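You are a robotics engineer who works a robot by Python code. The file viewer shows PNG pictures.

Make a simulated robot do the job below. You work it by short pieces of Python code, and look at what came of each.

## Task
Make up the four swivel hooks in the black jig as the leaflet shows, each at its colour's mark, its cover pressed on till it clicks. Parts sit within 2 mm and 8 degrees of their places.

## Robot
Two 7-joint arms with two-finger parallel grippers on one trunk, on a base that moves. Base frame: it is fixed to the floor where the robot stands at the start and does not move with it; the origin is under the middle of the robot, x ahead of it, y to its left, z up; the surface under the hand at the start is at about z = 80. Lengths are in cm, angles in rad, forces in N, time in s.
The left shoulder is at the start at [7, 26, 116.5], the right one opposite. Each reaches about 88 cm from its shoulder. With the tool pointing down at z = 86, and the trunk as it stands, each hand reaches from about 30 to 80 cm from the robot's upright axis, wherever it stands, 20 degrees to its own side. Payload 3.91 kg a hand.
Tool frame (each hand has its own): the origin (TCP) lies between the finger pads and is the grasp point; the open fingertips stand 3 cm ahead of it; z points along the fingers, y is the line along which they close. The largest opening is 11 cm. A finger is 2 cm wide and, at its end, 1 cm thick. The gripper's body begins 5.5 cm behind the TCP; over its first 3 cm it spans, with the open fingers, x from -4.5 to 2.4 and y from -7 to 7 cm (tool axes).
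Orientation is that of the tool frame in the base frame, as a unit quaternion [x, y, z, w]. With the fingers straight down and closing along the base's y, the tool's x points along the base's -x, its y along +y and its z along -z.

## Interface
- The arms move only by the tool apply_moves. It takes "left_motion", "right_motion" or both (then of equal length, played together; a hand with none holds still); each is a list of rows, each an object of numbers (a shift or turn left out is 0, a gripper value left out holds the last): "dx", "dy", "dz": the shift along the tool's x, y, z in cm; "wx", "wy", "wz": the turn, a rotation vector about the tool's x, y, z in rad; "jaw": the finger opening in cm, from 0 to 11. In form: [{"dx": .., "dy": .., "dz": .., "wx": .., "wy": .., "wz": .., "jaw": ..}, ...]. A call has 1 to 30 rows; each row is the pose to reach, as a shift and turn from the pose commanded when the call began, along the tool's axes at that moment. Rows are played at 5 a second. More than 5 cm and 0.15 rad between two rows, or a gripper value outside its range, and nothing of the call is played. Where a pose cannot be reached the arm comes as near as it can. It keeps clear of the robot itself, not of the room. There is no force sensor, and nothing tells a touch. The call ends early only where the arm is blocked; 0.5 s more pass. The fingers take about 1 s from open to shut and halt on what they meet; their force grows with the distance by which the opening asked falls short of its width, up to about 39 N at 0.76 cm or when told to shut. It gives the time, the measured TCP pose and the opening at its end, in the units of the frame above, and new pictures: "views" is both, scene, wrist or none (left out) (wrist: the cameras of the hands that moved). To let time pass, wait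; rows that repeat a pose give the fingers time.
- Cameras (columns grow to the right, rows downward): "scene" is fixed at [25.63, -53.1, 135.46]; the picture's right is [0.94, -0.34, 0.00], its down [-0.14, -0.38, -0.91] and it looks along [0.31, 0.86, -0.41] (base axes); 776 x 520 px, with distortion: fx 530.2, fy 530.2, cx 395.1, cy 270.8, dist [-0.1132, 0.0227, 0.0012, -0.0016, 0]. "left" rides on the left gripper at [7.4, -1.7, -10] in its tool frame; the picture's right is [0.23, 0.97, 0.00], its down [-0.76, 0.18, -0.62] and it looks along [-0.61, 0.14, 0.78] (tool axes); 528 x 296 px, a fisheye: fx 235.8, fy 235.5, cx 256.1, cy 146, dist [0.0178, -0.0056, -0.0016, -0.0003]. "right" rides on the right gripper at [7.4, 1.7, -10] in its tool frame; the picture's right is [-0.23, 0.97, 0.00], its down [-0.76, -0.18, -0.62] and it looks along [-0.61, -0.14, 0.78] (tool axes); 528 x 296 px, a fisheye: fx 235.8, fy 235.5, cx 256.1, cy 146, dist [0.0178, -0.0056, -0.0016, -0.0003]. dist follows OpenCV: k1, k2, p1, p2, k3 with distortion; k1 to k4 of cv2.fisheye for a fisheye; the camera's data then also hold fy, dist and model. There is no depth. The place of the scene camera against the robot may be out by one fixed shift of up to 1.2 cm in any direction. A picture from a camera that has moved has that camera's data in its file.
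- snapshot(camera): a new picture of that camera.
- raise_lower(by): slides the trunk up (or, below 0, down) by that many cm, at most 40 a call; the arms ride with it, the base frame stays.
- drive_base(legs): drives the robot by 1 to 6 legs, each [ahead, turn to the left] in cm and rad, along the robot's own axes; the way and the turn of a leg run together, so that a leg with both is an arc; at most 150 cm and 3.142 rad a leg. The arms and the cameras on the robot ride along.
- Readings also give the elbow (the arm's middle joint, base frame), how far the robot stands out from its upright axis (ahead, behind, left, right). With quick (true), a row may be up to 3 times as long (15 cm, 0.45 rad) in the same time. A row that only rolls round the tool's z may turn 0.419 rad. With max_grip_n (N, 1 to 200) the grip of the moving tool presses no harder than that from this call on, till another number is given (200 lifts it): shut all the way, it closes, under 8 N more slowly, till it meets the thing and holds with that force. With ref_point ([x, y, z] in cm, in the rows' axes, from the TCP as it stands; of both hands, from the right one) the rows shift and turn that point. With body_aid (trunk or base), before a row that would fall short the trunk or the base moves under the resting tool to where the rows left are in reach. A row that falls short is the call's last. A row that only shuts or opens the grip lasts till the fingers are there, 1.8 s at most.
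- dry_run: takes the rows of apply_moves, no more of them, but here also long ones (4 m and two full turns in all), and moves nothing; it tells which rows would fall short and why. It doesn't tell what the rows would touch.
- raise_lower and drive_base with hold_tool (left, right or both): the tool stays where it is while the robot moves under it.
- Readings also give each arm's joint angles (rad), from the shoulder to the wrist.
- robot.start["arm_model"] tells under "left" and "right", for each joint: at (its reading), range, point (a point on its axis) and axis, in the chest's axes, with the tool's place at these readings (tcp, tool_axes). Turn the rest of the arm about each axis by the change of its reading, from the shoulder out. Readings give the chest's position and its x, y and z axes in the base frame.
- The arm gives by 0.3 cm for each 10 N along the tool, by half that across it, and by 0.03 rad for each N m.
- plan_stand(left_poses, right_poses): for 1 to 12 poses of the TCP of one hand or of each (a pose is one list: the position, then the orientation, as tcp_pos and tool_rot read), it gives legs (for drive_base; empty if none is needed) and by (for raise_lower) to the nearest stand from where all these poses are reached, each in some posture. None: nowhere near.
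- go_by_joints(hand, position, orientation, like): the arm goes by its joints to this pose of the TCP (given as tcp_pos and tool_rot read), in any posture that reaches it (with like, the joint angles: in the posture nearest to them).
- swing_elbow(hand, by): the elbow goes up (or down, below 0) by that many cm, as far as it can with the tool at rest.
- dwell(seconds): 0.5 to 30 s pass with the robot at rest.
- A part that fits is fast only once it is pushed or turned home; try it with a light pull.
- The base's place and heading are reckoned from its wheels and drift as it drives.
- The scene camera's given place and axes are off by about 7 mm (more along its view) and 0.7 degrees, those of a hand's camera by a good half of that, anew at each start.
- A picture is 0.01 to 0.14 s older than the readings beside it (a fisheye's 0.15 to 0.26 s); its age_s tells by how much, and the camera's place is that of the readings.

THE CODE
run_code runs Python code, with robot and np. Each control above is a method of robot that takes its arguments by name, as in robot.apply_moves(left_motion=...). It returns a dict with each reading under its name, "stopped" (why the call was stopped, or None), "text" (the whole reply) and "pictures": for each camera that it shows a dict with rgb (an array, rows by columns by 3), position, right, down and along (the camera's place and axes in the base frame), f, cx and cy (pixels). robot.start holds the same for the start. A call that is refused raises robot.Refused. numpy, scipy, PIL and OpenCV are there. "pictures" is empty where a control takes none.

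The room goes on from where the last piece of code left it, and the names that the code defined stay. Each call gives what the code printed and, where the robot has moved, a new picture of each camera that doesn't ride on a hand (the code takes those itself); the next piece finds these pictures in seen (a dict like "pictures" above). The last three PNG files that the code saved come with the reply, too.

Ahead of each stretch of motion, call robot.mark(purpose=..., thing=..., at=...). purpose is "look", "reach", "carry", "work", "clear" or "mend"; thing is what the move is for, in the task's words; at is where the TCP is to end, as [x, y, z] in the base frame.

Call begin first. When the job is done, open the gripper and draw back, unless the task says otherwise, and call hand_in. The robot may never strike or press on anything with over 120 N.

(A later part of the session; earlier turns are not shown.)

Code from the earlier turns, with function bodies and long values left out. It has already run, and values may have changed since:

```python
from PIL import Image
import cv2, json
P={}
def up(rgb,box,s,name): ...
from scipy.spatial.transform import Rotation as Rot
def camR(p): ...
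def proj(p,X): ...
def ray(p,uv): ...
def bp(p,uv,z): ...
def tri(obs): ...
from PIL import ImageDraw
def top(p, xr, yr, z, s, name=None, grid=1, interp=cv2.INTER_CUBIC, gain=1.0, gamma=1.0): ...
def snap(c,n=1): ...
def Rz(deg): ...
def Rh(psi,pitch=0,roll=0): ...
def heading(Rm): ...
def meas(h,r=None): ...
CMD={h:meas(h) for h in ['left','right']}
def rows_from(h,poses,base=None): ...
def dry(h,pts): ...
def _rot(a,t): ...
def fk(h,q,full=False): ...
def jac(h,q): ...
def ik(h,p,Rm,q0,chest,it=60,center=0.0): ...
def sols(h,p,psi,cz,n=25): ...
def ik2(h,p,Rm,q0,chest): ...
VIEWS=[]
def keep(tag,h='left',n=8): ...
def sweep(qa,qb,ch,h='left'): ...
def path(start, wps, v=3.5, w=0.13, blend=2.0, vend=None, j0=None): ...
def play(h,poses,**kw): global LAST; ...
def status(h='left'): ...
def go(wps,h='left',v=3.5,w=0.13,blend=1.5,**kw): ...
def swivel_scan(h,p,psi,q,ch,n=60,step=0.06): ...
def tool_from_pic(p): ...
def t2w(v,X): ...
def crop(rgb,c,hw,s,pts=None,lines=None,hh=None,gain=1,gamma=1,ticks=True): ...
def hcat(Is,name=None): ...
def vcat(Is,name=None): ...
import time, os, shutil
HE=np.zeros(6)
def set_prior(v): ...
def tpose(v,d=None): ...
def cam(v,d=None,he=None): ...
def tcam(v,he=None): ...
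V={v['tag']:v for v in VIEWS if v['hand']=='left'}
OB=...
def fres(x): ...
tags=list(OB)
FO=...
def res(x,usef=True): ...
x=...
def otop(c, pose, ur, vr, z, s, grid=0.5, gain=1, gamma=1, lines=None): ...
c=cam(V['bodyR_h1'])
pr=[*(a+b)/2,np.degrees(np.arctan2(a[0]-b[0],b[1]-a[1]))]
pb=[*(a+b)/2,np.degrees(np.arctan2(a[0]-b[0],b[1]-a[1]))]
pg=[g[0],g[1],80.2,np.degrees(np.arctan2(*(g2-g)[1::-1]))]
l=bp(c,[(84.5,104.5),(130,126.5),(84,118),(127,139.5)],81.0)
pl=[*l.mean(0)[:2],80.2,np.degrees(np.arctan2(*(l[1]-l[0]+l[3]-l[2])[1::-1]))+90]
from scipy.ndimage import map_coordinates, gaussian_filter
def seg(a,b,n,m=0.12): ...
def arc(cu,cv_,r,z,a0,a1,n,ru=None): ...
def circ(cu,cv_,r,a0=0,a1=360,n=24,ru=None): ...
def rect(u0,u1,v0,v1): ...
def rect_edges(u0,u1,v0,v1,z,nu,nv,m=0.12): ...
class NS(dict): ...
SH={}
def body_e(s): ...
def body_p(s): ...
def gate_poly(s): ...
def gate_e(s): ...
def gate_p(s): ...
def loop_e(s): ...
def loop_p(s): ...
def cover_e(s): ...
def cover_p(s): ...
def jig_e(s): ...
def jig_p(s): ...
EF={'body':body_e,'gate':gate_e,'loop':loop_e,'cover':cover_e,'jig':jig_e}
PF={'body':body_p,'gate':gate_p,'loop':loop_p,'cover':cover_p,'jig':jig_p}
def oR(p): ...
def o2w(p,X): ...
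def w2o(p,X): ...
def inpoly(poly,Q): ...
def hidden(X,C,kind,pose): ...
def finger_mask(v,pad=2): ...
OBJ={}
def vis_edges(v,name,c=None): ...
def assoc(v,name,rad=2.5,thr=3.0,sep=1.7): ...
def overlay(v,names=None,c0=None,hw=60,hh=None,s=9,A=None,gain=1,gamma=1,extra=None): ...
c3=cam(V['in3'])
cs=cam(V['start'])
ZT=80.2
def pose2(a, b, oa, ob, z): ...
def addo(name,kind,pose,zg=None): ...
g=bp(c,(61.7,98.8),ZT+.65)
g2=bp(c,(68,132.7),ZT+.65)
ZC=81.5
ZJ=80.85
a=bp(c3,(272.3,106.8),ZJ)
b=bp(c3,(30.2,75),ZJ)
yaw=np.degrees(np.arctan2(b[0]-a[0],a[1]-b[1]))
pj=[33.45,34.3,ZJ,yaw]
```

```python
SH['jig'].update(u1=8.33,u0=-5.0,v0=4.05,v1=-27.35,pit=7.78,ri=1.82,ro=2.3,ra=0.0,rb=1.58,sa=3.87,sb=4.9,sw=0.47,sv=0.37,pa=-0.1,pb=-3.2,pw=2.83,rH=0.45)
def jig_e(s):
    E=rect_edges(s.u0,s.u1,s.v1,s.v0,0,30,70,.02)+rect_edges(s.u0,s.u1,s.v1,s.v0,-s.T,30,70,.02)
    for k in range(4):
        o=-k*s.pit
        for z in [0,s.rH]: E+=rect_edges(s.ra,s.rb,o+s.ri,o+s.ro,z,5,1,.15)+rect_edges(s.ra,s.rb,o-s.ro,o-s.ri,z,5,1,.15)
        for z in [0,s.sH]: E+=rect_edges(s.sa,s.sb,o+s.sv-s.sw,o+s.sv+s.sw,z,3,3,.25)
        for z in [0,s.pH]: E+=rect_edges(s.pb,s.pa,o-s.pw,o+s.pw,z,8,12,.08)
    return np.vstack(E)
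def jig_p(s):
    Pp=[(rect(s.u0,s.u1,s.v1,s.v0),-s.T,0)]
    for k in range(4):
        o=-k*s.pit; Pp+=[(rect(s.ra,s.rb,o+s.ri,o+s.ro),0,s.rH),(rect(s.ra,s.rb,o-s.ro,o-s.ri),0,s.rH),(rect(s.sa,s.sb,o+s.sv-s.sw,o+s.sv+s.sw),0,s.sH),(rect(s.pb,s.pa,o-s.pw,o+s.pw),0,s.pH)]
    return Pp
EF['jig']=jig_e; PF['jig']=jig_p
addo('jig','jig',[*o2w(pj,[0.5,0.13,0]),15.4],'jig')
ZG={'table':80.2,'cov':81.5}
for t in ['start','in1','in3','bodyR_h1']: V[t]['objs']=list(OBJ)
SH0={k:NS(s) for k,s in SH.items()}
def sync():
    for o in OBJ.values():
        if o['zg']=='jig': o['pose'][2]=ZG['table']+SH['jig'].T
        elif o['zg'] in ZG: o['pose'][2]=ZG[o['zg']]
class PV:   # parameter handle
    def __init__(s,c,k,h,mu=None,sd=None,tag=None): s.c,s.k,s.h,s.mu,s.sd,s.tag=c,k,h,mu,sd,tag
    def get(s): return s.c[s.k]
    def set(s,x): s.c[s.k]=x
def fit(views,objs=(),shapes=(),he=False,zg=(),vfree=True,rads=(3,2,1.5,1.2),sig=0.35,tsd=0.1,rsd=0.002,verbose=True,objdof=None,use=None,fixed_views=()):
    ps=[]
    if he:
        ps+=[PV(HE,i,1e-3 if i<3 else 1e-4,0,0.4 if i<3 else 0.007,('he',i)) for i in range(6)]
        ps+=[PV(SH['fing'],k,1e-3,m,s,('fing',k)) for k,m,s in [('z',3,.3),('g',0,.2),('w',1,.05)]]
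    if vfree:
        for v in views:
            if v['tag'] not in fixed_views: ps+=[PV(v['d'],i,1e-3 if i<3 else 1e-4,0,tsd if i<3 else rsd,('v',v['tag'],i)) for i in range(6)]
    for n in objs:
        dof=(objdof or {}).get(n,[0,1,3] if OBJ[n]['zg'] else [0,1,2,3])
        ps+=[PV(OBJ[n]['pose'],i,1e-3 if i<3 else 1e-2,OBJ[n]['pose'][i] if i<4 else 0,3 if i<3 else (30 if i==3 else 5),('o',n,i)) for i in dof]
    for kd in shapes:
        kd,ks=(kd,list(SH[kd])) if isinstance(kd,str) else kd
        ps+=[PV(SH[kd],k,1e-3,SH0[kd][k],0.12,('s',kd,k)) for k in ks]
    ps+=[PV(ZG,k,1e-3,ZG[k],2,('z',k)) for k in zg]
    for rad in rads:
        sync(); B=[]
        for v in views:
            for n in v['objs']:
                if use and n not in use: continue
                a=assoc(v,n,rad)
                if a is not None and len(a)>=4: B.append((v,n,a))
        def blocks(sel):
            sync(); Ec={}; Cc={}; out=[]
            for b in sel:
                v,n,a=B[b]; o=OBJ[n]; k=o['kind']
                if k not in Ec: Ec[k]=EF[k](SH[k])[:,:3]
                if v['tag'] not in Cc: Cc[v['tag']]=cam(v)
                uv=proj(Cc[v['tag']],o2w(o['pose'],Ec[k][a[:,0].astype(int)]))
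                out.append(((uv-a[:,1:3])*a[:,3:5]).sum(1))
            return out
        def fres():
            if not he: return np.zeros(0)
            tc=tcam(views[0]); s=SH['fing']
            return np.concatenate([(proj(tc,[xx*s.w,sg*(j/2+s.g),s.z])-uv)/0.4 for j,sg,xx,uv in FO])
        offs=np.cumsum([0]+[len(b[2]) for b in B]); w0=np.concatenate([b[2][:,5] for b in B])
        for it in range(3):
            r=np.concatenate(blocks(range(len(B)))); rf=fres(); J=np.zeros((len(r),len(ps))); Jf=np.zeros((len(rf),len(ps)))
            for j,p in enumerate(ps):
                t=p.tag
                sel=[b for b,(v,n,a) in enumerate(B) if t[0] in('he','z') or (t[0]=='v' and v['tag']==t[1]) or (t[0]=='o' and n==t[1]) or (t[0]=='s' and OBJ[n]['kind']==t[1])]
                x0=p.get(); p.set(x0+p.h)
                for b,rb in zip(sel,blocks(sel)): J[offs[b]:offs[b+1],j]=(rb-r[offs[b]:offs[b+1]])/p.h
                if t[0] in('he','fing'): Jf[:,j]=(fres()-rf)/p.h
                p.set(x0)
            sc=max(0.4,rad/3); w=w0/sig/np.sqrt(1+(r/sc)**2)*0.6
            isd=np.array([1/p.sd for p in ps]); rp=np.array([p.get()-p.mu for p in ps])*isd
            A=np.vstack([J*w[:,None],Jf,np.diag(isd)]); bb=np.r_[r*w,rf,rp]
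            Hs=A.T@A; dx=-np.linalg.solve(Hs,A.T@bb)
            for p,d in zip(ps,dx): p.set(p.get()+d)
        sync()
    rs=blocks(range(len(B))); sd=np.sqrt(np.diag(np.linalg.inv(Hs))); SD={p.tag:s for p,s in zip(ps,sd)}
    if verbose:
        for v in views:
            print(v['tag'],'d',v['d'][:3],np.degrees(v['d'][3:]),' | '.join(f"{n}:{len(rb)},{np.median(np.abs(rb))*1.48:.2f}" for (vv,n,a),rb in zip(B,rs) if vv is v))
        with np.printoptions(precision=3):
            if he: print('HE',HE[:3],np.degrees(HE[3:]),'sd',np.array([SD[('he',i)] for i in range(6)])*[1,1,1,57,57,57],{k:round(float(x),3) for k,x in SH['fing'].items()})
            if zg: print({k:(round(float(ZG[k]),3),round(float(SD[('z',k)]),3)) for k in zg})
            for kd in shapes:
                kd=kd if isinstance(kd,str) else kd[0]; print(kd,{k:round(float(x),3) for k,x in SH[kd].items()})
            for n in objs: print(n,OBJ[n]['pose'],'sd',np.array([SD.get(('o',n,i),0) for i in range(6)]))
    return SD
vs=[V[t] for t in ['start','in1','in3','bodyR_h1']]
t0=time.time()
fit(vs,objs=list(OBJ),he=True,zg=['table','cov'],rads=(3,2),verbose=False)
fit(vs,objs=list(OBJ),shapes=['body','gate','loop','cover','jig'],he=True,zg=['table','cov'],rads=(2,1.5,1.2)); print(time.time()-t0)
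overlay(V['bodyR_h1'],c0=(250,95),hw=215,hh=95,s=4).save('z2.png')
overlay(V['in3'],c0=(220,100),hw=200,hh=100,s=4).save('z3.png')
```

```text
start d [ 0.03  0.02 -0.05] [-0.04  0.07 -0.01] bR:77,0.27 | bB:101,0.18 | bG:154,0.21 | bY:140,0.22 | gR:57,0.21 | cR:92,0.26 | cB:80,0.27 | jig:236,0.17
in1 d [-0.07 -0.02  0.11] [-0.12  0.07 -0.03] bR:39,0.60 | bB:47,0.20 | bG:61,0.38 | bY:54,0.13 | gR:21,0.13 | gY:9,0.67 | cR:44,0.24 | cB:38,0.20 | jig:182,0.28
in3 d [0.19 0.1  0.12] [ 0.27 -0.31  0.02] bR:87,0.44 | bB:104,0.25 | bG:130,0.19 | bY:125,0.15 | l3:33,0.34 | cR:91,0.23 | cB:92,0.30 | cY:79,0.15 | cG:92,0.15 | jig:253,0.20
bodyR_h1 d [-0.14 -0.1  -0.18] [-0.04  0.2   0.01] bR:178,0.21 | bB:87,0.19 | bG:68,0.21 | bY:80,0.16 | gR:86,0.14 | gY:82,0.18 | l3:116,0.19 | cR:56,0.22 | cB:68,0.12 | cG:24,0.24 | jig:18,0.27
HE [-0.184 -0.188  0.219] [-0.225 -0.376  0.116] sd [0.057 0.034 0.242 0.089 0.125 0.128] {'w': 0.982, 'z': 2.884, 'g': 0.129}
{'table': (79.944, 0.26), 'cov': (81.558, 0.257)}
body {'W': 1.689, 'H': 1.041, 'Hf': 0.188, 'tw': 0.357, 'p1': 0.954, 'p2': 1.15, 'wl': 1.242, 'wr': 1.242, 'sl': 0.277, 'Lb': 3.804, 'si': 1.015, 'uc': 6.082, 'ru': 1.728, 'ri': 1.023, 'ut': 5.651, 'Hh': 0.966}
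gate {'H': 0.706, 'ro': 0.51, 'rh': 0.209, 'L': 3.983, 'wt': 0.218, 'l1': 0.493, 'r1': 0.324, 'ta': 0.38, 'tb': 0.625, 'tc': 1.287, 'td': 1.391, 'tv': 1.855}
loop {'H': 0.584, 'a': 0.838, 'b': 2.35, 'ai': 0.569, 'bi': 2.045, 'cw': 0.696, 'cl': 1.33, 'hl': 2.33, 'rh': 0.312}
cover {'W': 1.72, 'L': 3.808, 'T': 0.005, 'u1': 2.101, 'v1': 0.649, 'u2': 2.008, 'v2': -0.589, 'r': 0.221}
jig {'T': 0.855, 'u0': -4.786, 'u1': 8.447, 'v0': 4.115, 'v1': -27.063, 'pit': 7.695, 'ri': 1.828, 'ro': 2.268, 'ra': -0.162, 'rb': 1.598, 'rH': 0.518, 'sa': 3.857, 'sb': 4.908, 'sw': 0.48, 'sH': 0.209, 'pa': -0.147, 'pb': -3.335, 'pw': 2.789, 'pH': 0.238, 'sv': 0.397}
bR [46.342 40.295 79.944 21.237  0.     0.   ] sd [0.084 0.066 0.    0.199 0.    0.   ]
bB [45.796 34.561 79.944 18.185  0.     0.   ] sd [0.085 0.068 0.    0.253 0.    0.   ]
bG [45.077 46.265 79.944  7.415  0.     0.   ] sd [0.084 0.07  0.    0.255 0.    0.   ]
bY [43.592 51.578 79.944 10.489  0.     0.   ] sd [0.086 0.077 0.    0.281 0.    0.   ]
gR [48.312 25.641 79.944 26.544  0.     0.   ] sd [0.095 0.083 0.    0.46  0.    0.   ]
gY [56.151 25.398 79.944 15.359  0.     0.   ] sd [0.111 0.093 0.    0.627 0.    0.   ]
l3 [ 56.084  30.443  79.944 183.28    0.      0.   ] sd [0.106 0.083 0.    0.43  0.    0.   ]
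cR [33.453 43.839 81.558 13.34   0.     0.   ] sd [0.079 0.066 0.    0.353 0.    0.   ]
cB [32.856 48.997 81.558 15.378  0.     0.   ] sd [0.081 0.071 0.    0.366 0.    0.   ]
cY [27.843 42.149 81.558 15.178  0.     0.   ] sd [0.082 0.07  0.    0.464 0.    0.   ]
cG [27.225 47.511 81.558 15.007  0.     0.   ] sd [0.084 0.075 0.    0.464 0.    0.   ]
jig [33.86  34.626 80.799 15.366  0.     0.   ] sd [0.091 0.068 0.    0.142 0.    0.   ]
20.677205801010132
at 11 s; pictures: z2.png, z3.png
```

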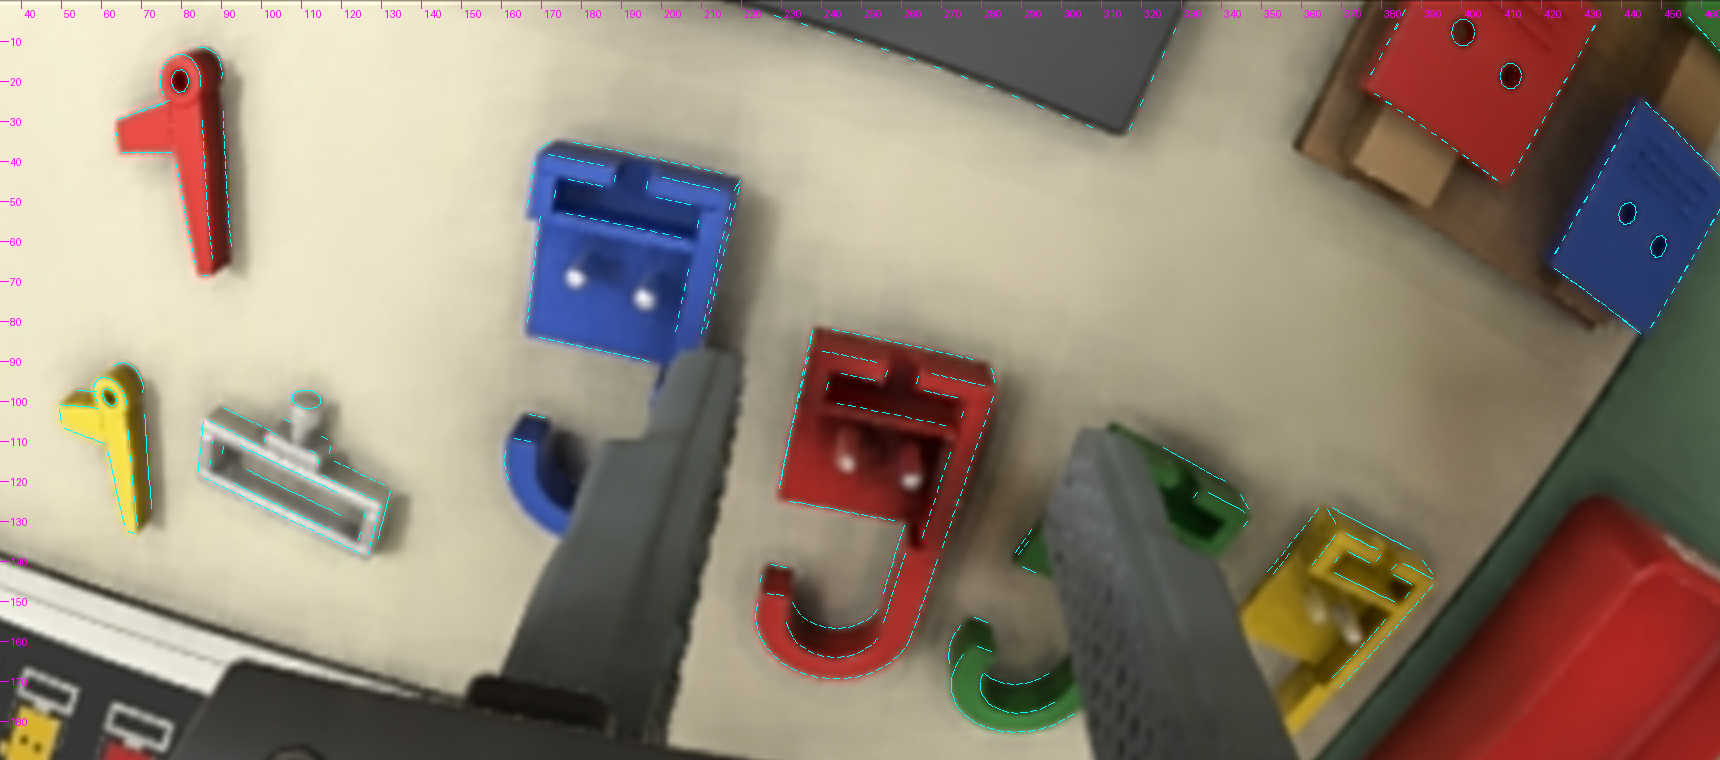

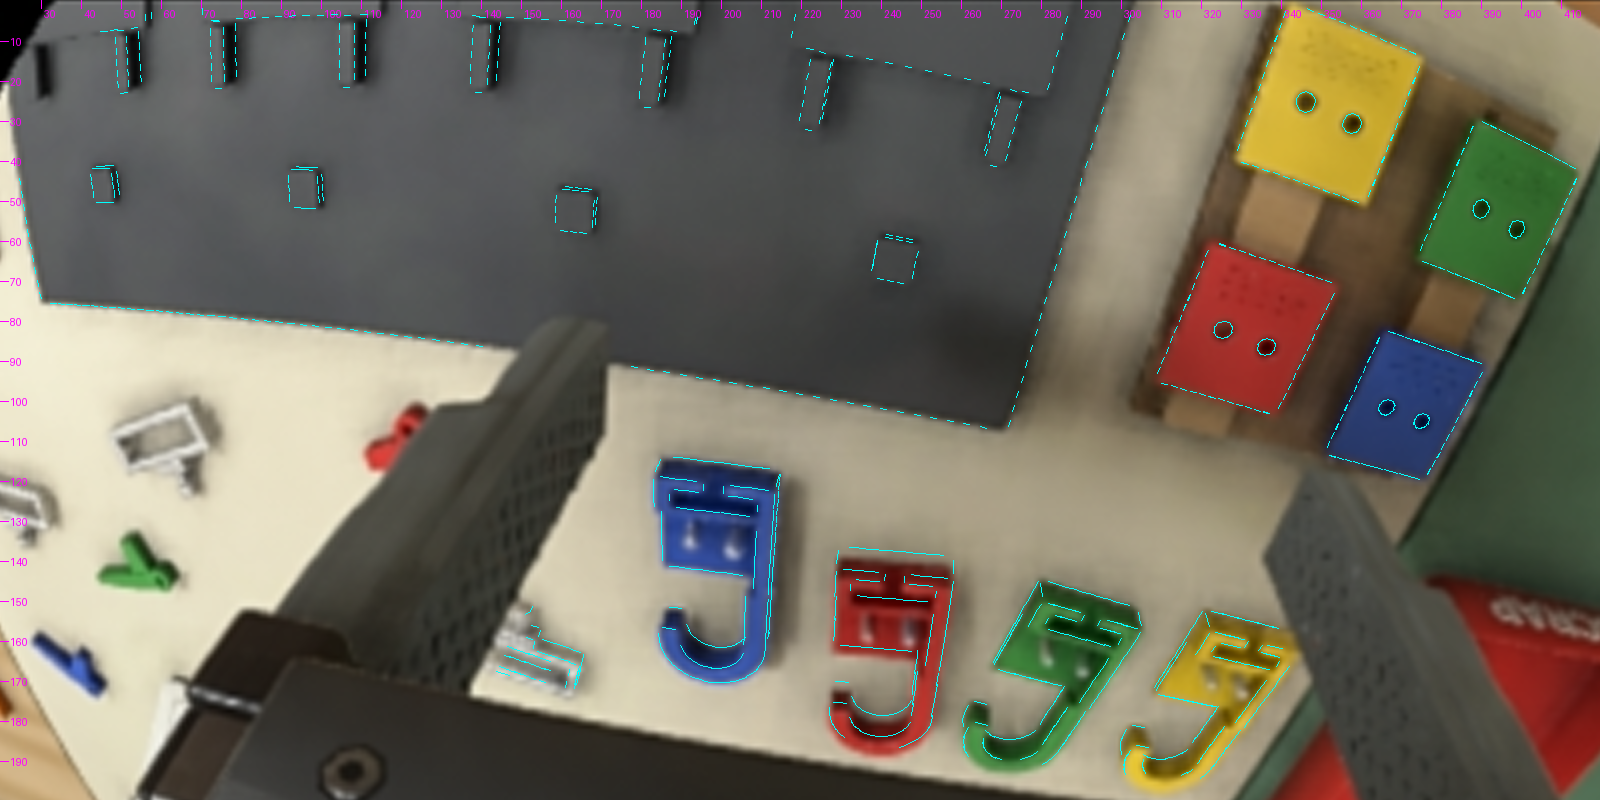

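```python
SH['cover']['T']=0.2
save={n:OBJ[n]['pose'].copy() for n in OBJ}
for n in ['bR','bB','bG','bY']:
  for t in ['start','in3','bodyR_h1']:
    best=[]
    for du in [-0.3,0,0.3]:
        OBJ[n]['pose']=save[n].copy(); OBJ[n]['pose'][:3]=o2w(save[n],[du,0,0])
        fit([V[t]],objs=[n],vfree=False,use=[n],verbose=False,rads=(2,1.5,1.2))
        a=assoc(V[t],n,1.0); best.append(np.r_[w2o(save[n],OBJ[n]['pose'][:3])[:2],OBJ[n]['pose'][3]-save[n][3],a[:,5].sum()])
    print(n,t,*best)
  OBJ[n]['pose']=save[n].copy()
overlay(V['start'],c0=(215,85),hw=65,hh=32,s=11).save('z1.png')
```

```text
bR start [-0.28 -0.05  0.56 53.2 ] [ 0.35 -0.03  0.08 86.44] [ 0.35 -0.01 -0.21 86.42]
bR in3 [-0.22 -0.02 -0.03 73.48] [-0.21 -0.02 -0.02 74.2 ] [  0.34  -0.02  -0.08 109.  ]
bR bodyR_h1 [ -0.42   0.01   0.11 108.18] [  0.     0.01  -0.   171.94] [  0.25   0.     0.05 103.39]
bB start [-0.01 -0.04  0.55 72.4 ] [-0.01 -0.04  0.55 72.4 ] [-0.   -0.03  0.42 72.4 ]
bB in3 [-0.52  0.    0.28 56.69] [ 0.01  0.02 -0.06 94.6 ] [ 0.01  0.01 -0.06 94.6 ]
bB bodyR_h1 [-0.29  0.01 -0.31 56.93] [-0.   -0.   -0.02 87.95] [ 0.32 -0.01  0.23 52.13]
bG start [  0.01   0.01  -0.23 121.8 ] [  0.01   0.01  -0.23 121.8 ] [  0.01   0.01  -0.23 121.8 ]
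bG in3 [ -0.01  -0.01   0.12 116.2 ] [ -0.01  -0.01   0.14 116.2 ] [ -0.01  -0.01   0.13 116.2 ]
bG bodyR_h1 [-0.41  0.02 -0.29 35.34] [-0.   -0.01  0.12 64.29] [ 0.07  0.92 -8.68 57.68]
bY start [ -0.     0.01   0.04 113.6 ] [ -0.     0.01   0.04 113.6 ] [ -0.     0.01   0.03 113.6 ]
bY in3 [ -0.01   0.    -0.07 105.5 ] [ -0.01   0.    -0.07 105.51] [ -0.01   0.    -0.07 105.5 ]
bY bodyR_h1 [-0.37 -0.01  0.48 64.72] [ 0.01 -0.01  0.06 79.01] [ 0.33 -0.01  0.38 66.15]
at 11 s; pictures: z1.png
```

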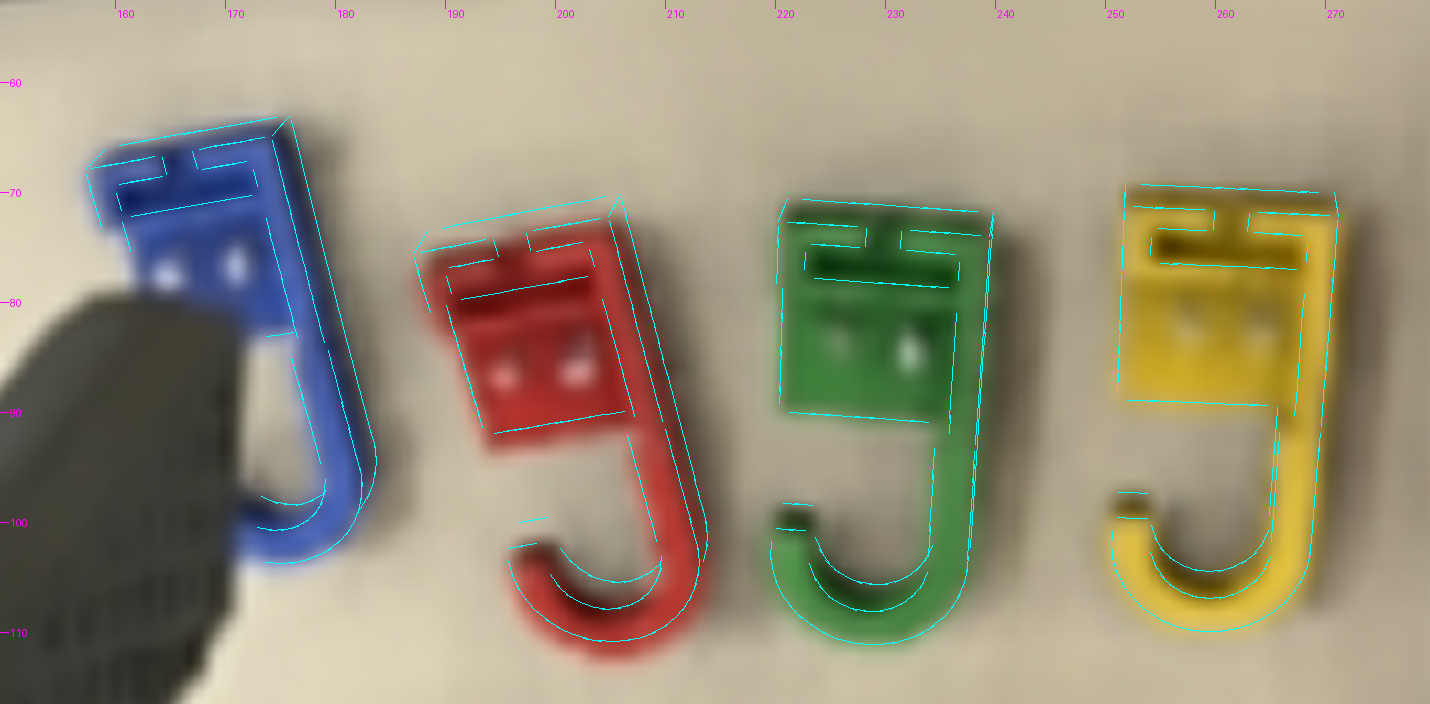

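```python
S1=snap('scene',6)
vcat([crop(P['scene']['rgb'],(350,315),50,10,hh=32),crop(S1['rgb'],(350,315),50,10,hh=32)],'z1.png')
d=np.abs(S1['f32']-P['scene']['f32']).clip(0,63)*4
crop(d.astype(np.uint8),(400,370),190,4,hh=110).save('z2.png')
w=snap('left',8); print(np.abs(w['f32']-V['bodyR_h1']['f32'])[70:175,220:290].mean())
```

```text
3.607417
at 11 s; pictures: z1.png, z2.png
```

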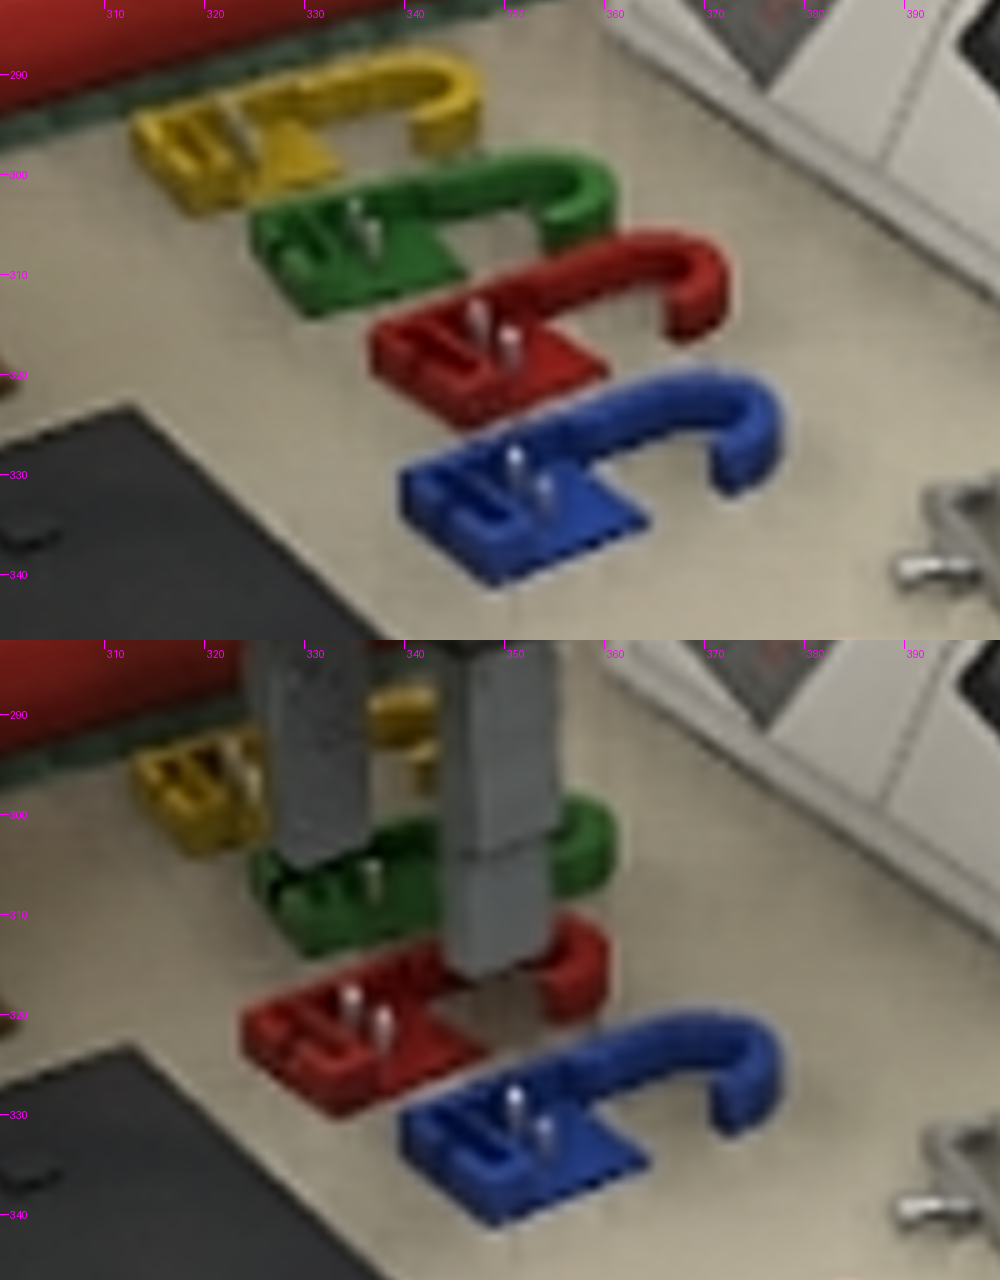

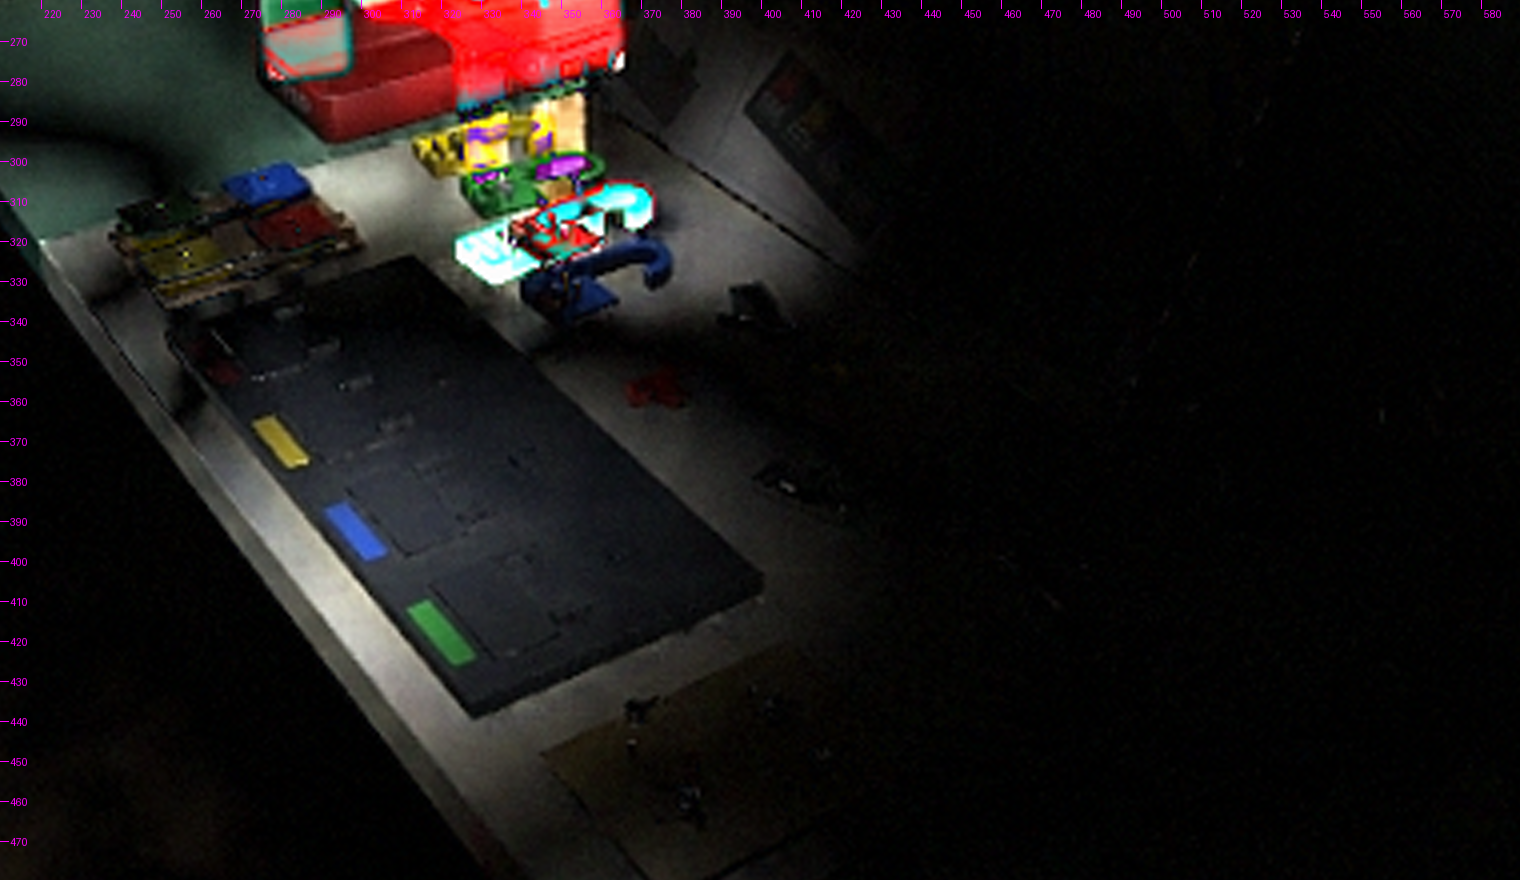

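```python
w=snap('left',8); S2=snap('scene',6)
hcat([crop(V['bodyR_h1']['rgb'],(250,100),75,5),crop(w['rgb'],(250,100),75,5)],'z1.png')
crop(S2['rgb'],(350,315),50,10,hh=32).save('z2.png')
print(w['position'],V['bodyR_h1']['position'])
```

```text
[40.53 36.01 96.45] [40.53 36.01 96.45]
at 11 s; pictures: z1.png, z2.png
```

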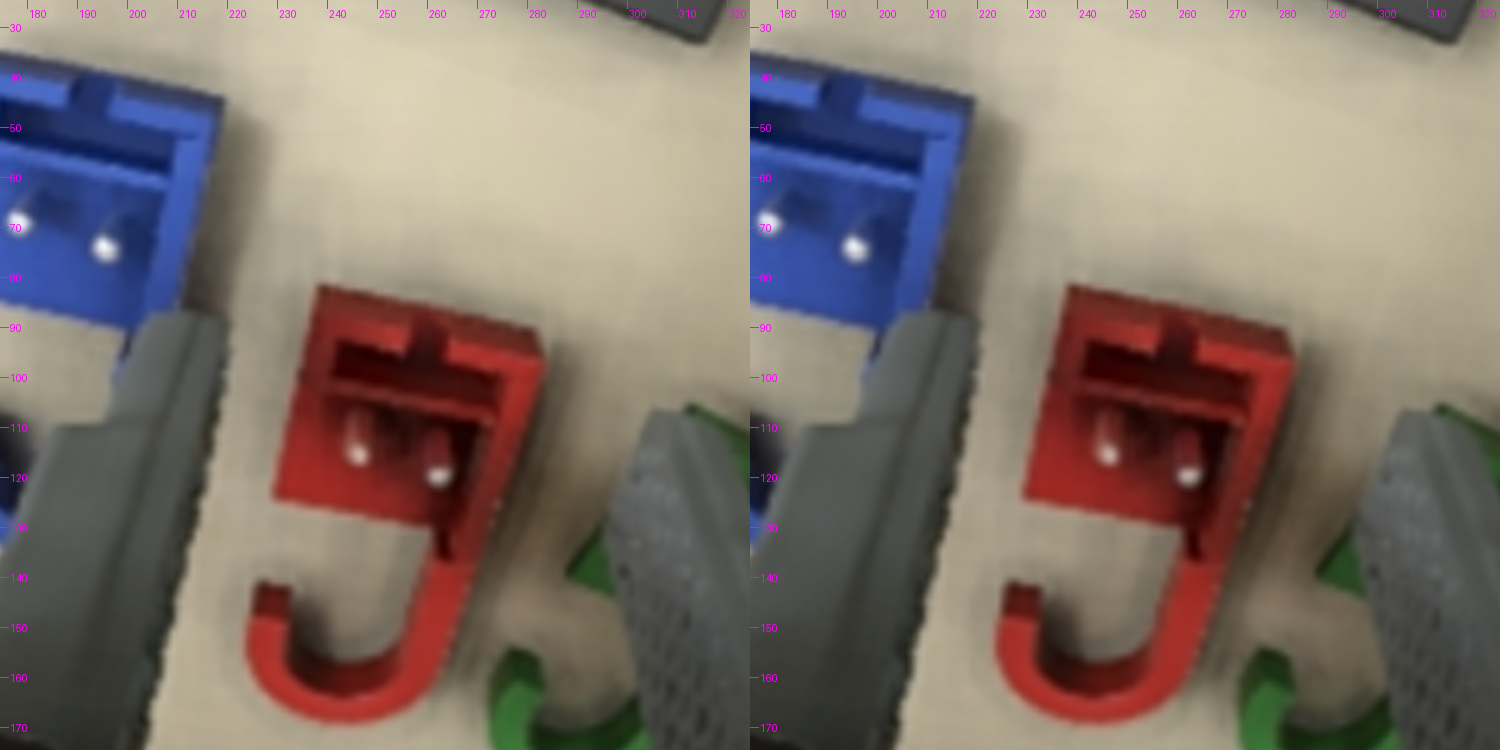

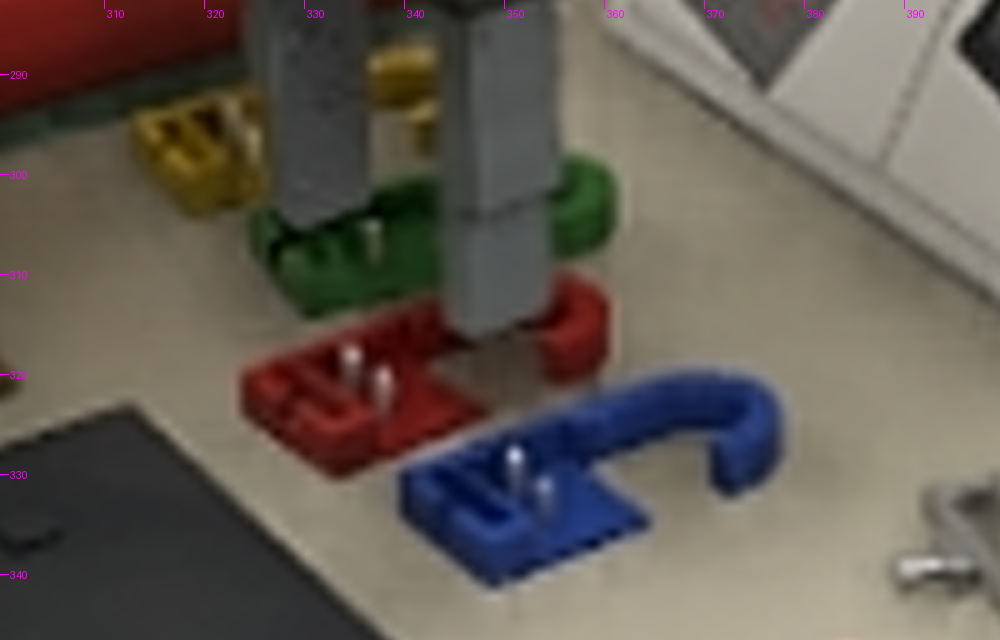

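```python
LAST=robot.dwell(seconds=1.0); status()
def keep(tag,h='left',n=10,objs=None):
    p=snap(h,n); t,Rm=meas(h); p['tcp']=t; p['R']=Rm; p['jaw']=LAST[h+'_gripper_width']; p['tag']=tag; p['hand']=h
    p['cmd']=(CMD[h][0].copy(),CMD[h][1].copy()); p['q']=np.array(LAST[h+'_joint angles']); p['objs']=list(objs or [])
    if h=='left': set_prior(p)
    VIEWS.append(p); V[tag]=p; return p
w=keep('bodyR_h2'); S2=snap('scene',6)
hcat([crop(V['bodyR_h1']['rgb'],(250,100),75,5,hh=100),crop(w['rgb'],(250,100),75,5,hh=100)],'z1.png')
crop(S2['rgb'],(350,315),50,10,hh=32).save('z2.png')
print(w['position'],V['bodyR_h1']['position'])
```

```text
t 12.2 tcp [46.69 40.47 86.39] head 21.68 meas-cmd [0.09 0.07 0.09] rot [ 0.2   0.16 -0.02] jaw 5.03 q [ 0.82  0.8  -1.32  1.3  -1.12 -0.39  2.29] chest [0.07, 0.06, 141.88]
[40.5  36.03 96.41] [40.53 36.01 96.45]
at 12 s; pictures: scene, z1.png, z2.png
```

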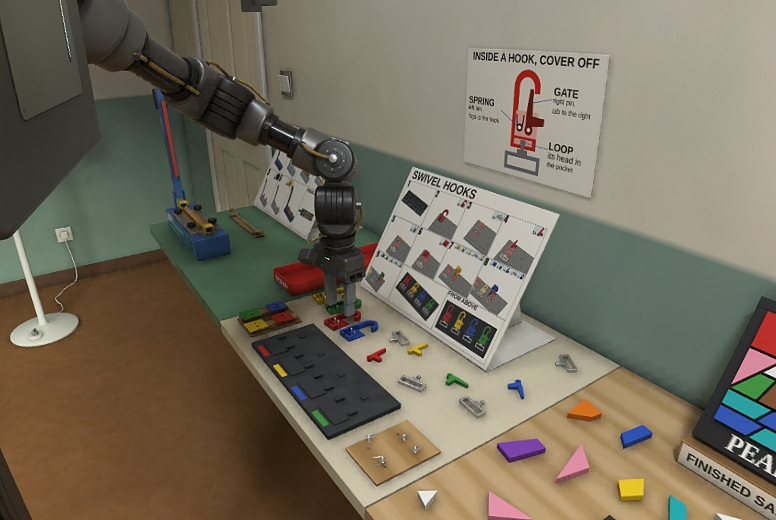

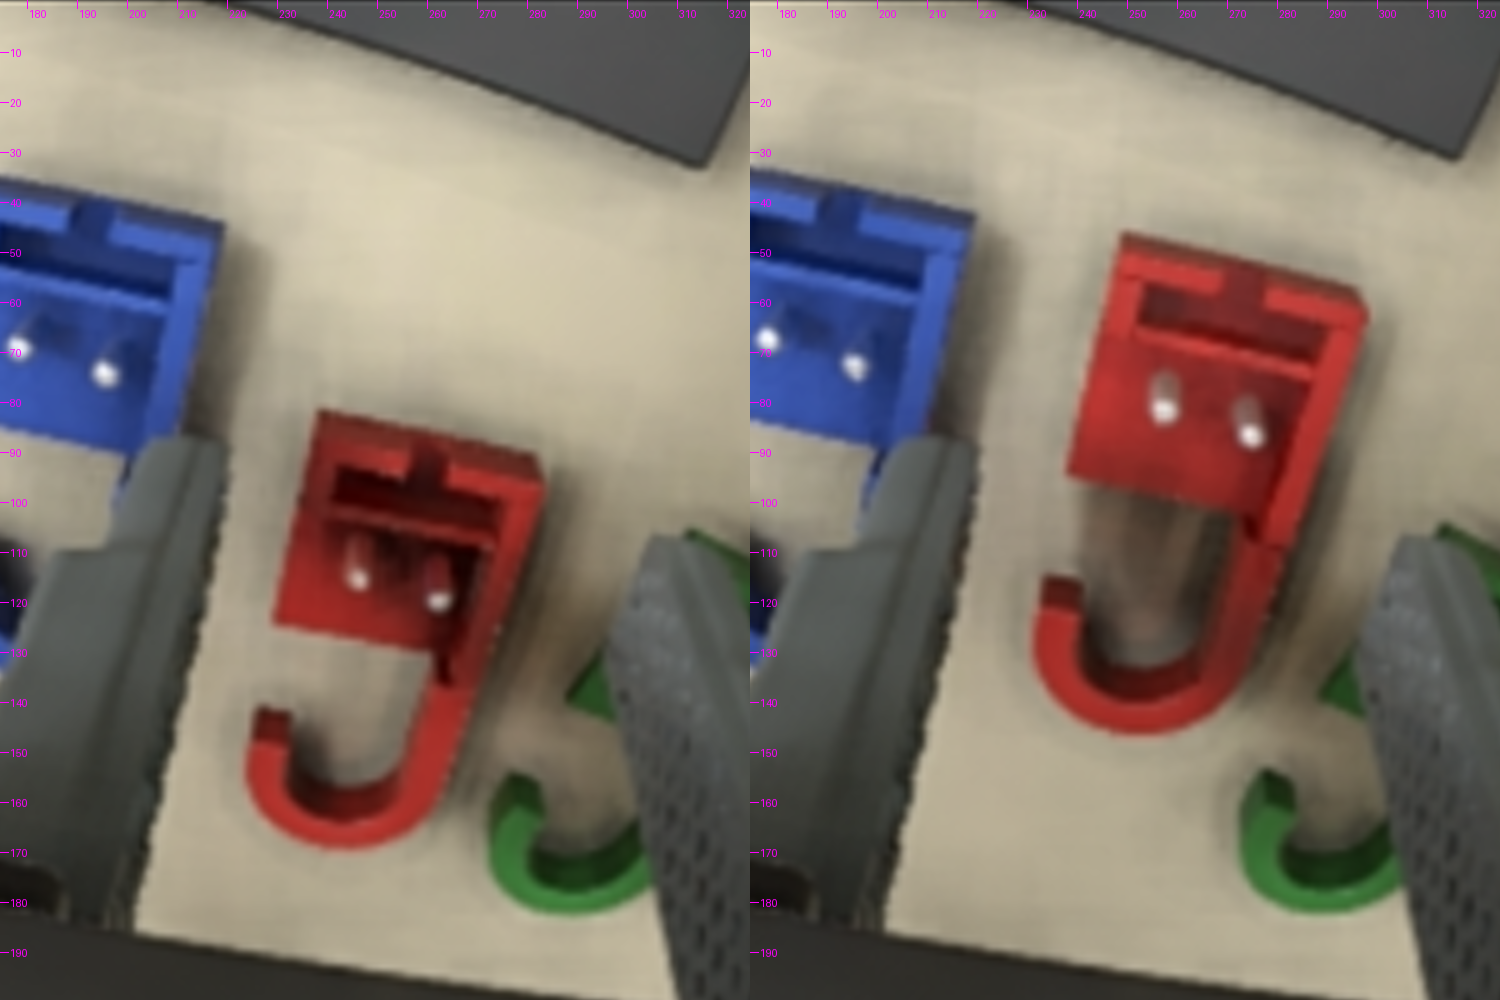

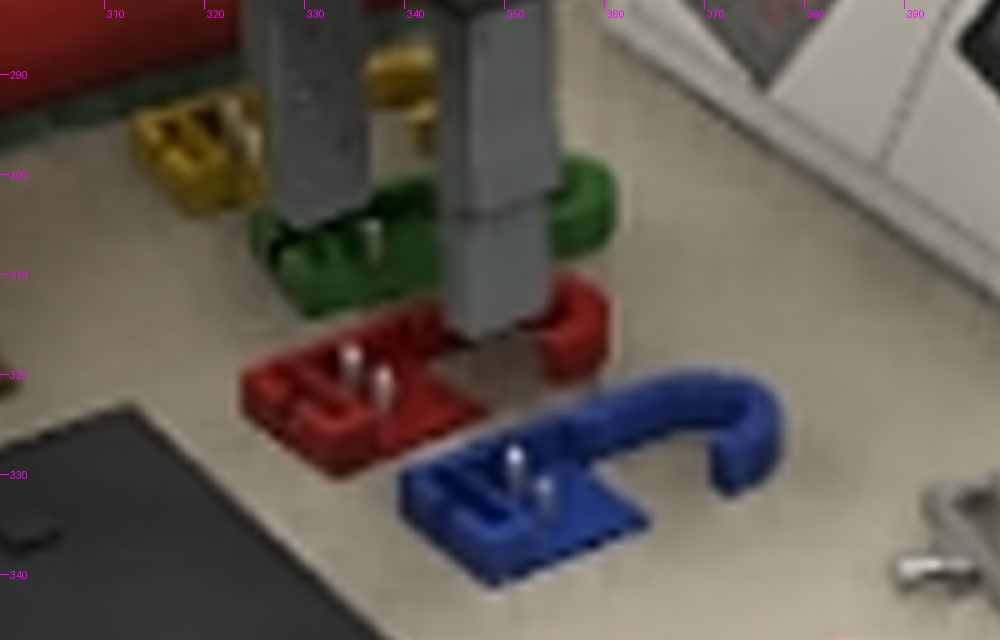

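```python
import inspect
addo('bR0','body',[*o2w(save['bR'],[0.35,0,0]),save['bR'][3]],'table'); addo('bR1','body',save['bR'],'table')
for t in ['start','in1','in3']: V[t]['objs']=[('bR0' if n=='bR' else n) for n in V[t]['objs']]
V['bodyR_h1']['objs']=[('bR1' if n=='bR' else n) for n in V['bodyR_h1']['objs']]
w['objs']=[n for n in OBJ if n not in('bR0','bR1')]
w['d']=V['bodyR_h1']['d']+np.r_[0.1,0.05,-0.05,0,0,0]
c=cam(w); OBJ['bR']['pose']=pose2(bp(c,(248.8,45.8),80),bp(c,(252,146.5),81),(0,-1.69),(7.8,0),80); print(OBJ['bR']['pose'])
for t in ['in1','in3','bodyR_h1']: V[t]['loose']=3
_fit=fit
def fit(views,objs=(),shapes=(),he=False,zg=(),vfree=True,rads=(3,2,1.5,1.2),sig=0.35,tsd=0.08,rsd=0.002,verbose=True,objdof=None,use=None,fixed_views=(),ssd=0.15):
    ps=[]
    if he:
        ps+=[PV(HE,i,1e-3 if i<3 else 1e-4,0,0.4 if i<3 else 0.007,('he',i)) for i in range(6)]
        ps+=[PV(SH['fing'],k,1e-3,m,s,('fing',k)) for k,m,s in [('z',3,.3),('g',0,.2),('w',1,.05)]]
    if vfree:
        for v in views:
            if v['tag'] not in fixed_views: ps+=[PV(v['d'],i,1e-3 if i<3 else 1e-4,0,(tsd if i<3 else rsd)*v.get('loose',1),('v',v['tag'],i)) for i in range(6)]
    for n in objs:
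        dof=(objdof or {}).get(n,[0,1,3] if OBJ[n]['zg'] else [0,1,2,3])
        ps+=[PV(OBJ[n]['pose'],i,1e-3 if i<3 else 1e-2,OBJ[n]['pose'][i] if i<4 else 0,3 if i<3 else (30 if i==3 else 5),('o',n,i)) for i in dof]
    for kd in shapes:
        kd,ks=(kd,list(SH[kd])) if isinstance(kd,str) else kd
        ps+=[PV(SH[kd],k,1e-3,SH0[kd][k],ssd,('s',kd,k)) for k in ks if (kd,k) not in FIXED]
    ps+=[PV(ZG,k,1e-3,ZG[k],2,('z',k)) for k in zg]
    for rad in rads:
        sync(); B=[]
        for v in views:
            for n in v['objs']:
                if use and n not in use: continue
                a=assoc(v,n,rad)
                if a is not None and len(a)>=4: B.append((v,n,a))
        def blocks(sel):
            sync(); Ec={}; Cc={}; out=[]
            for b in sel:
                v,n,a=B[b]; o=OBJ[n]; k=o['kind']
                if k not in Ec: Ec[k]=EF[k](SH[k])[:,:3]
                if v['tag'] not in Cc: Cc[v['tag']]=cam(v)
                uv=proj(Cc[v['tag']],o2w(o['pose'],Ec[k][a[:,0].astype(int)]))
                out.append(((uv-a[:,1:3])*a[:,3:5]).sum(1))
            return out
        def fres():
            if not he: return np.zeros(0)
            tc=tcam(views[0]); s=SH['fing']
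            return np.concatenate([(proj(tc,[xx*s.w,sg*(j/2+s.g),s.z])-uv)/0.4 for j,sg,xx,uv in FO])
        offs=np.cumsum([0]+[len(b[2]) for b in B]); w0=np.concatenate([b[2][:,5] for b in B])
        for it in range(2):
            r=np.concatenate(blocks(range(len(B)))); rf=fres(); J=np.zeros((len(r),len(ps))); Jf=np.zeros((len(rf),len(ps)))
            for j,p in enumerate(ps):
                t=p.tag
                sel=[b for b,(v,n,a) in enumerate(B) if t[0] in('he','z') or (t[0]=='v' and v['tag']==t[1]) or (t[0]=='o' and n==t[1]) or (t[0]=='s' and OBJ[n]['kind']==t[1])]
                x0=p.get(); p.set(x0+p.h)
                for b,rb in zip(sel,blocks(sel)): J[offs[b]:offs[b+1],j]=(rb-r[offs[b]:offs[b+1]])/p.h
                if t[0] in('he','fing'): Jf[:,j]=(fres()-rf)/p.h
                p.set(x0)
            isd=np.array([1/p.sd for p in ps]); rp=np.array([p.get()-p.mu for p in ps])*isd; dx=np.zeros(len(ps)); sc=max(0.4,rad/3)
            for k_ in range(4):
                w=w0/sig/np.sqrt(1+((r+J@dx)/sc)**2)*0.6
                A=np.vstack([J*w[:,None],Jf,np.diag(isd)]); bb=np.r_[r*w,rf,rp]
                Hs=A.T@A; dx=-np.linalg.solve(Hs,A.T@bb)
            for p,d in zip(ps,dx): p.set(p.get()+d)
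        sync()
    rs=blocks(range(len(B))); sd=np.sqrt(np.diag(np.linalg.inv(Hs))); SD={p.tag:s for p,s in zip(ps,sd)}
    if verbose:
        for v in views:
            print(v['tag'],'d',v['d'][:3],np.degrees(v['d'][3:]),' | '.join(f"{n}:{len(rb)},{np.median(np.abs(rb))*1.48:.2f}" for (vv,n,a),rb in zip(B,rs) if vv is v))
        with np.printoptions(precision=3):
            if he: print('HE',HE[:3],np.degrees(HE[3:]),'sd',np.array([SD[('he',i)] for i in range(6)])*[1,1,1,57,57,57],{k:round(float(x),3) for k,x in SH['fing'].items()})
            if zg: print({k:(round(float(ZG[k]),3),round(float(SD[('z',k)]),3)) for k in zg})
            for kd in shapes:
                kd=kd if isinstance(kd,str) else kd[0]; print(kd,{k:round(float(x),3) for k,x in SH[kd].items()})
            for n in objs:
                if verbose>1 or len(objs)<5: print(n,OBJ[n]['pose'],'sd',np.array([SD.get(('o',n,i),0) for i in range(6)]))
    return SD
FIXED={('cover','T'),('jig','u0'),('jig','pb')}
SH['cover']['T']=0.15
fit([w],objs=['bR'],rads=(4,3,2),tsd=0.2)
vs=[V[t] for t in ['start','in1','in3','bodyR_h1','bodyR_h2']]
fit(vs,objs=list(OBJ),shapes=['body','gate','loop','cover','jig'],he=True,zg=['table','cov'],rads=(2,1.5,1.2),verbose=2)
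overlay(w,c0=(250,95),hw=215,hh=95,s=4).save('z2.png')
```

```text
[43.66 39.49 80.   23.49  0.    0.  ]
bodyR_h2 d [ 0.01 -0.05 -0.23] [-0.19  0.16  0.07] bR:177,0.20 | bB:88,0.17 | bG:69,0.20 | bY:82,0.15 | gR:86,0.14 | gY:83,0.16 | l3:117,0.25 | cR:56,0.24 | cB:68,0.20 | jig:17,0.13
bR [43.792 39.507 79.944 21.412  0.     0.   ] sd [0.007 0.01  0.    0.143 0.    0.   ]
start d [0.03 0.04 0.03] [ 0.02 -0.02 -0.04] bR0:111,0.20 | bB:101,0.19 | bG:156,0.22 | bY:141,0.20 | gR:58,0.27 | cR:92,0.19 | cB:80,0.25 | jig:262,0.17
in1 d [-0.06  0.09  0.21] [-0.1   0.01 -0.06] bR0:46,0.26 | bB:47,0.23 | bG:58,0.39 | bY:54,0.12 | gR:21,0.12 | gY:8,0.58 | cR:44,0.23 | cB:38,0.13 | jig:180,0.18
in3 d [0.14 0.08 0.25] [ 0.49 -0.53  0.02] bR0:119,0.23 | bB:104,0.25 | bG:131,0.19 | bY:128,0.16 | l3:36,0.37 | cR:68,0.20 | cB:68,0.24 | cY:55,0.11 | cG:68,0.11 | jig:241,0.18
bodyR_h1 d [-0.17 -0.09 -0.03] [0.07 0.07 0.  ] bR1:178,0.21 | bB:88,0.16 | bG:66,0.20 | bY:81,0.16 | gR:86,0.14 | gY:82,0.17 | l3:116,0.19 | cR:56,0.24 | cB:68,0.14 | jig:18,0.12
bodyR_h2 d [-0.02 -0.05 -0.08] [-0.07  0.04  0.07] bR:178,0.17 | bB:88,0.14 | bG:69,0.18 | bY:81,0.13 | gR:86,0.13 | gY:83,0.16 | l3:116,0.22 | cR:56,0.21 | cB:68,0.17 | jig:17,0.11
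HE [-0.195 -0.148  0.206] [-0.072 -0.3    0.148] sd [0.058 0.036 0.243 0.101 0.136 0.129] {'w': 0.982, 'z': 2.896, 'g': 0.131}
{'table': (80.135, 0.26), 'cov': (81.715, 0.257)}
body {'W': 1.689, 'H': 1.032, 'Hf': 0.199, 'tw': 0.346, 'p1': 0.959, 'p2': 1.149, 'wl': 1.247, 'wr': 1.25, 'sl': 0.284, 'Lb': 3.796, 'si': 1.019, 'uc': 6.033, 'ru': 1.754, 'ri': 1.027, 'ut': 5.644, 'Hh': 0.975}
gate {'H': 0.704, 'ro': 0.512, 'rh': 0.208, 'L': 3.983, 'wt': 0.218, 'l1': 0.498, 'r1': 0.322, 'ta': 0.376, 'tb': 0.626, 'tc': 1.294, 'td': 1.384, 'tv': 1.857}
loop {'H': 0.586, 'a': 0.835, 'b': 2.338, 'ai': 0.574, 'bi': 2.047, 'cw': 0.688, 'cl': 1.319, 'hl': 2.336, 'rh': 0.312}
cover {'W': 1.712, 'L': 3.794, 'T': 0.15, 'u1': 2.092, 'v1': 0.644, 'u2': 2.001, 'v2': -0.591, 'r': 0.223}
jig {'T': 0.827, 'u0': -4.786, 'u1': 8.438, 'v0': 4.108, 'v1': -27.052, 'pit': 7.677, 'ri': 1.807, 'ro': 2.262, 'ra': -0.172, 'rb': 1.596, 'rH': 0.53, 'sa': 3.756, 'sb': 4.9, 'sw': 0.365, 'sH': 0.148, 'pa': -0.156, 'pb': -3.335, 'pw': 2.776, 'pH': 0.253, 'sv': 0.277}
bR [43.758 39.505 80.135 21.344  0.     0.   ] sd [0.079 0.063 0.    0.211 0.    0.   ]
bB [45.757 34.567 80.135 18.175  0.     0.   ] sd [0.083 0.066 0.    0.221 0.    0.   ]
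bG [45.043 46.243 80.135  7.385  0.     0.   ] sd [0.081 0.067 0.    0.242 0.    0.   ]
bY [43.568 51.54  80.135 10.503  0.     0.   ] sd [0.082 0.074 0.    0.256 0.    0.   ]
gR [48.267 25.665 80.135 26.438  0.     0.   ] sd [0.094 0.082 0.    0.354 0.    0.   ]
gY [56.11  25.405 80.135 15.249  0.     0.   ] sd [0.11  0.091 0.    0.456 0.    0.   ]
l3 [ 56.037  30.455  80.135 183.193   0.      0.   ] sd [0.104 0.08  0.    0.329 0.    0.   ]
cR [33.439 43.845 81.715 13.176  0.     0.   ] sd [0.076 0.066 0.    0.32  0.    0.   ]
cB [32.863 48.974 81.715 15.349  0.     0.   ] sd [0.078 0.071 0.    0.329 0.    0.   ]
cY [27.832 42.155 81.715 14.994  0.     0.   ] sd [0.081 0.075 0.    0.603 0.    0.   ]
cG [27.226 47.473 81.715 14.963  0.     0.   ] sd [0.083 0.08  0.    0.614 0.    0.   ]
jig [33.841 34.629 80.962 15.326  0.     0.   ] sd [0.084 0.072 0.    0.151 0.    0.   ]
bR0 [46.634 40.39  80.135 21.122  0.     0.   ] sd [0.083 0.066 0.    0.314 0.    0.   ]
bR1 [46.302 40.301 80.135 21.16   0.     0.   ] sd [0.081 0.064 0.    0.213 0.    0.   ]
at 12 s; pictures: z2.png
```

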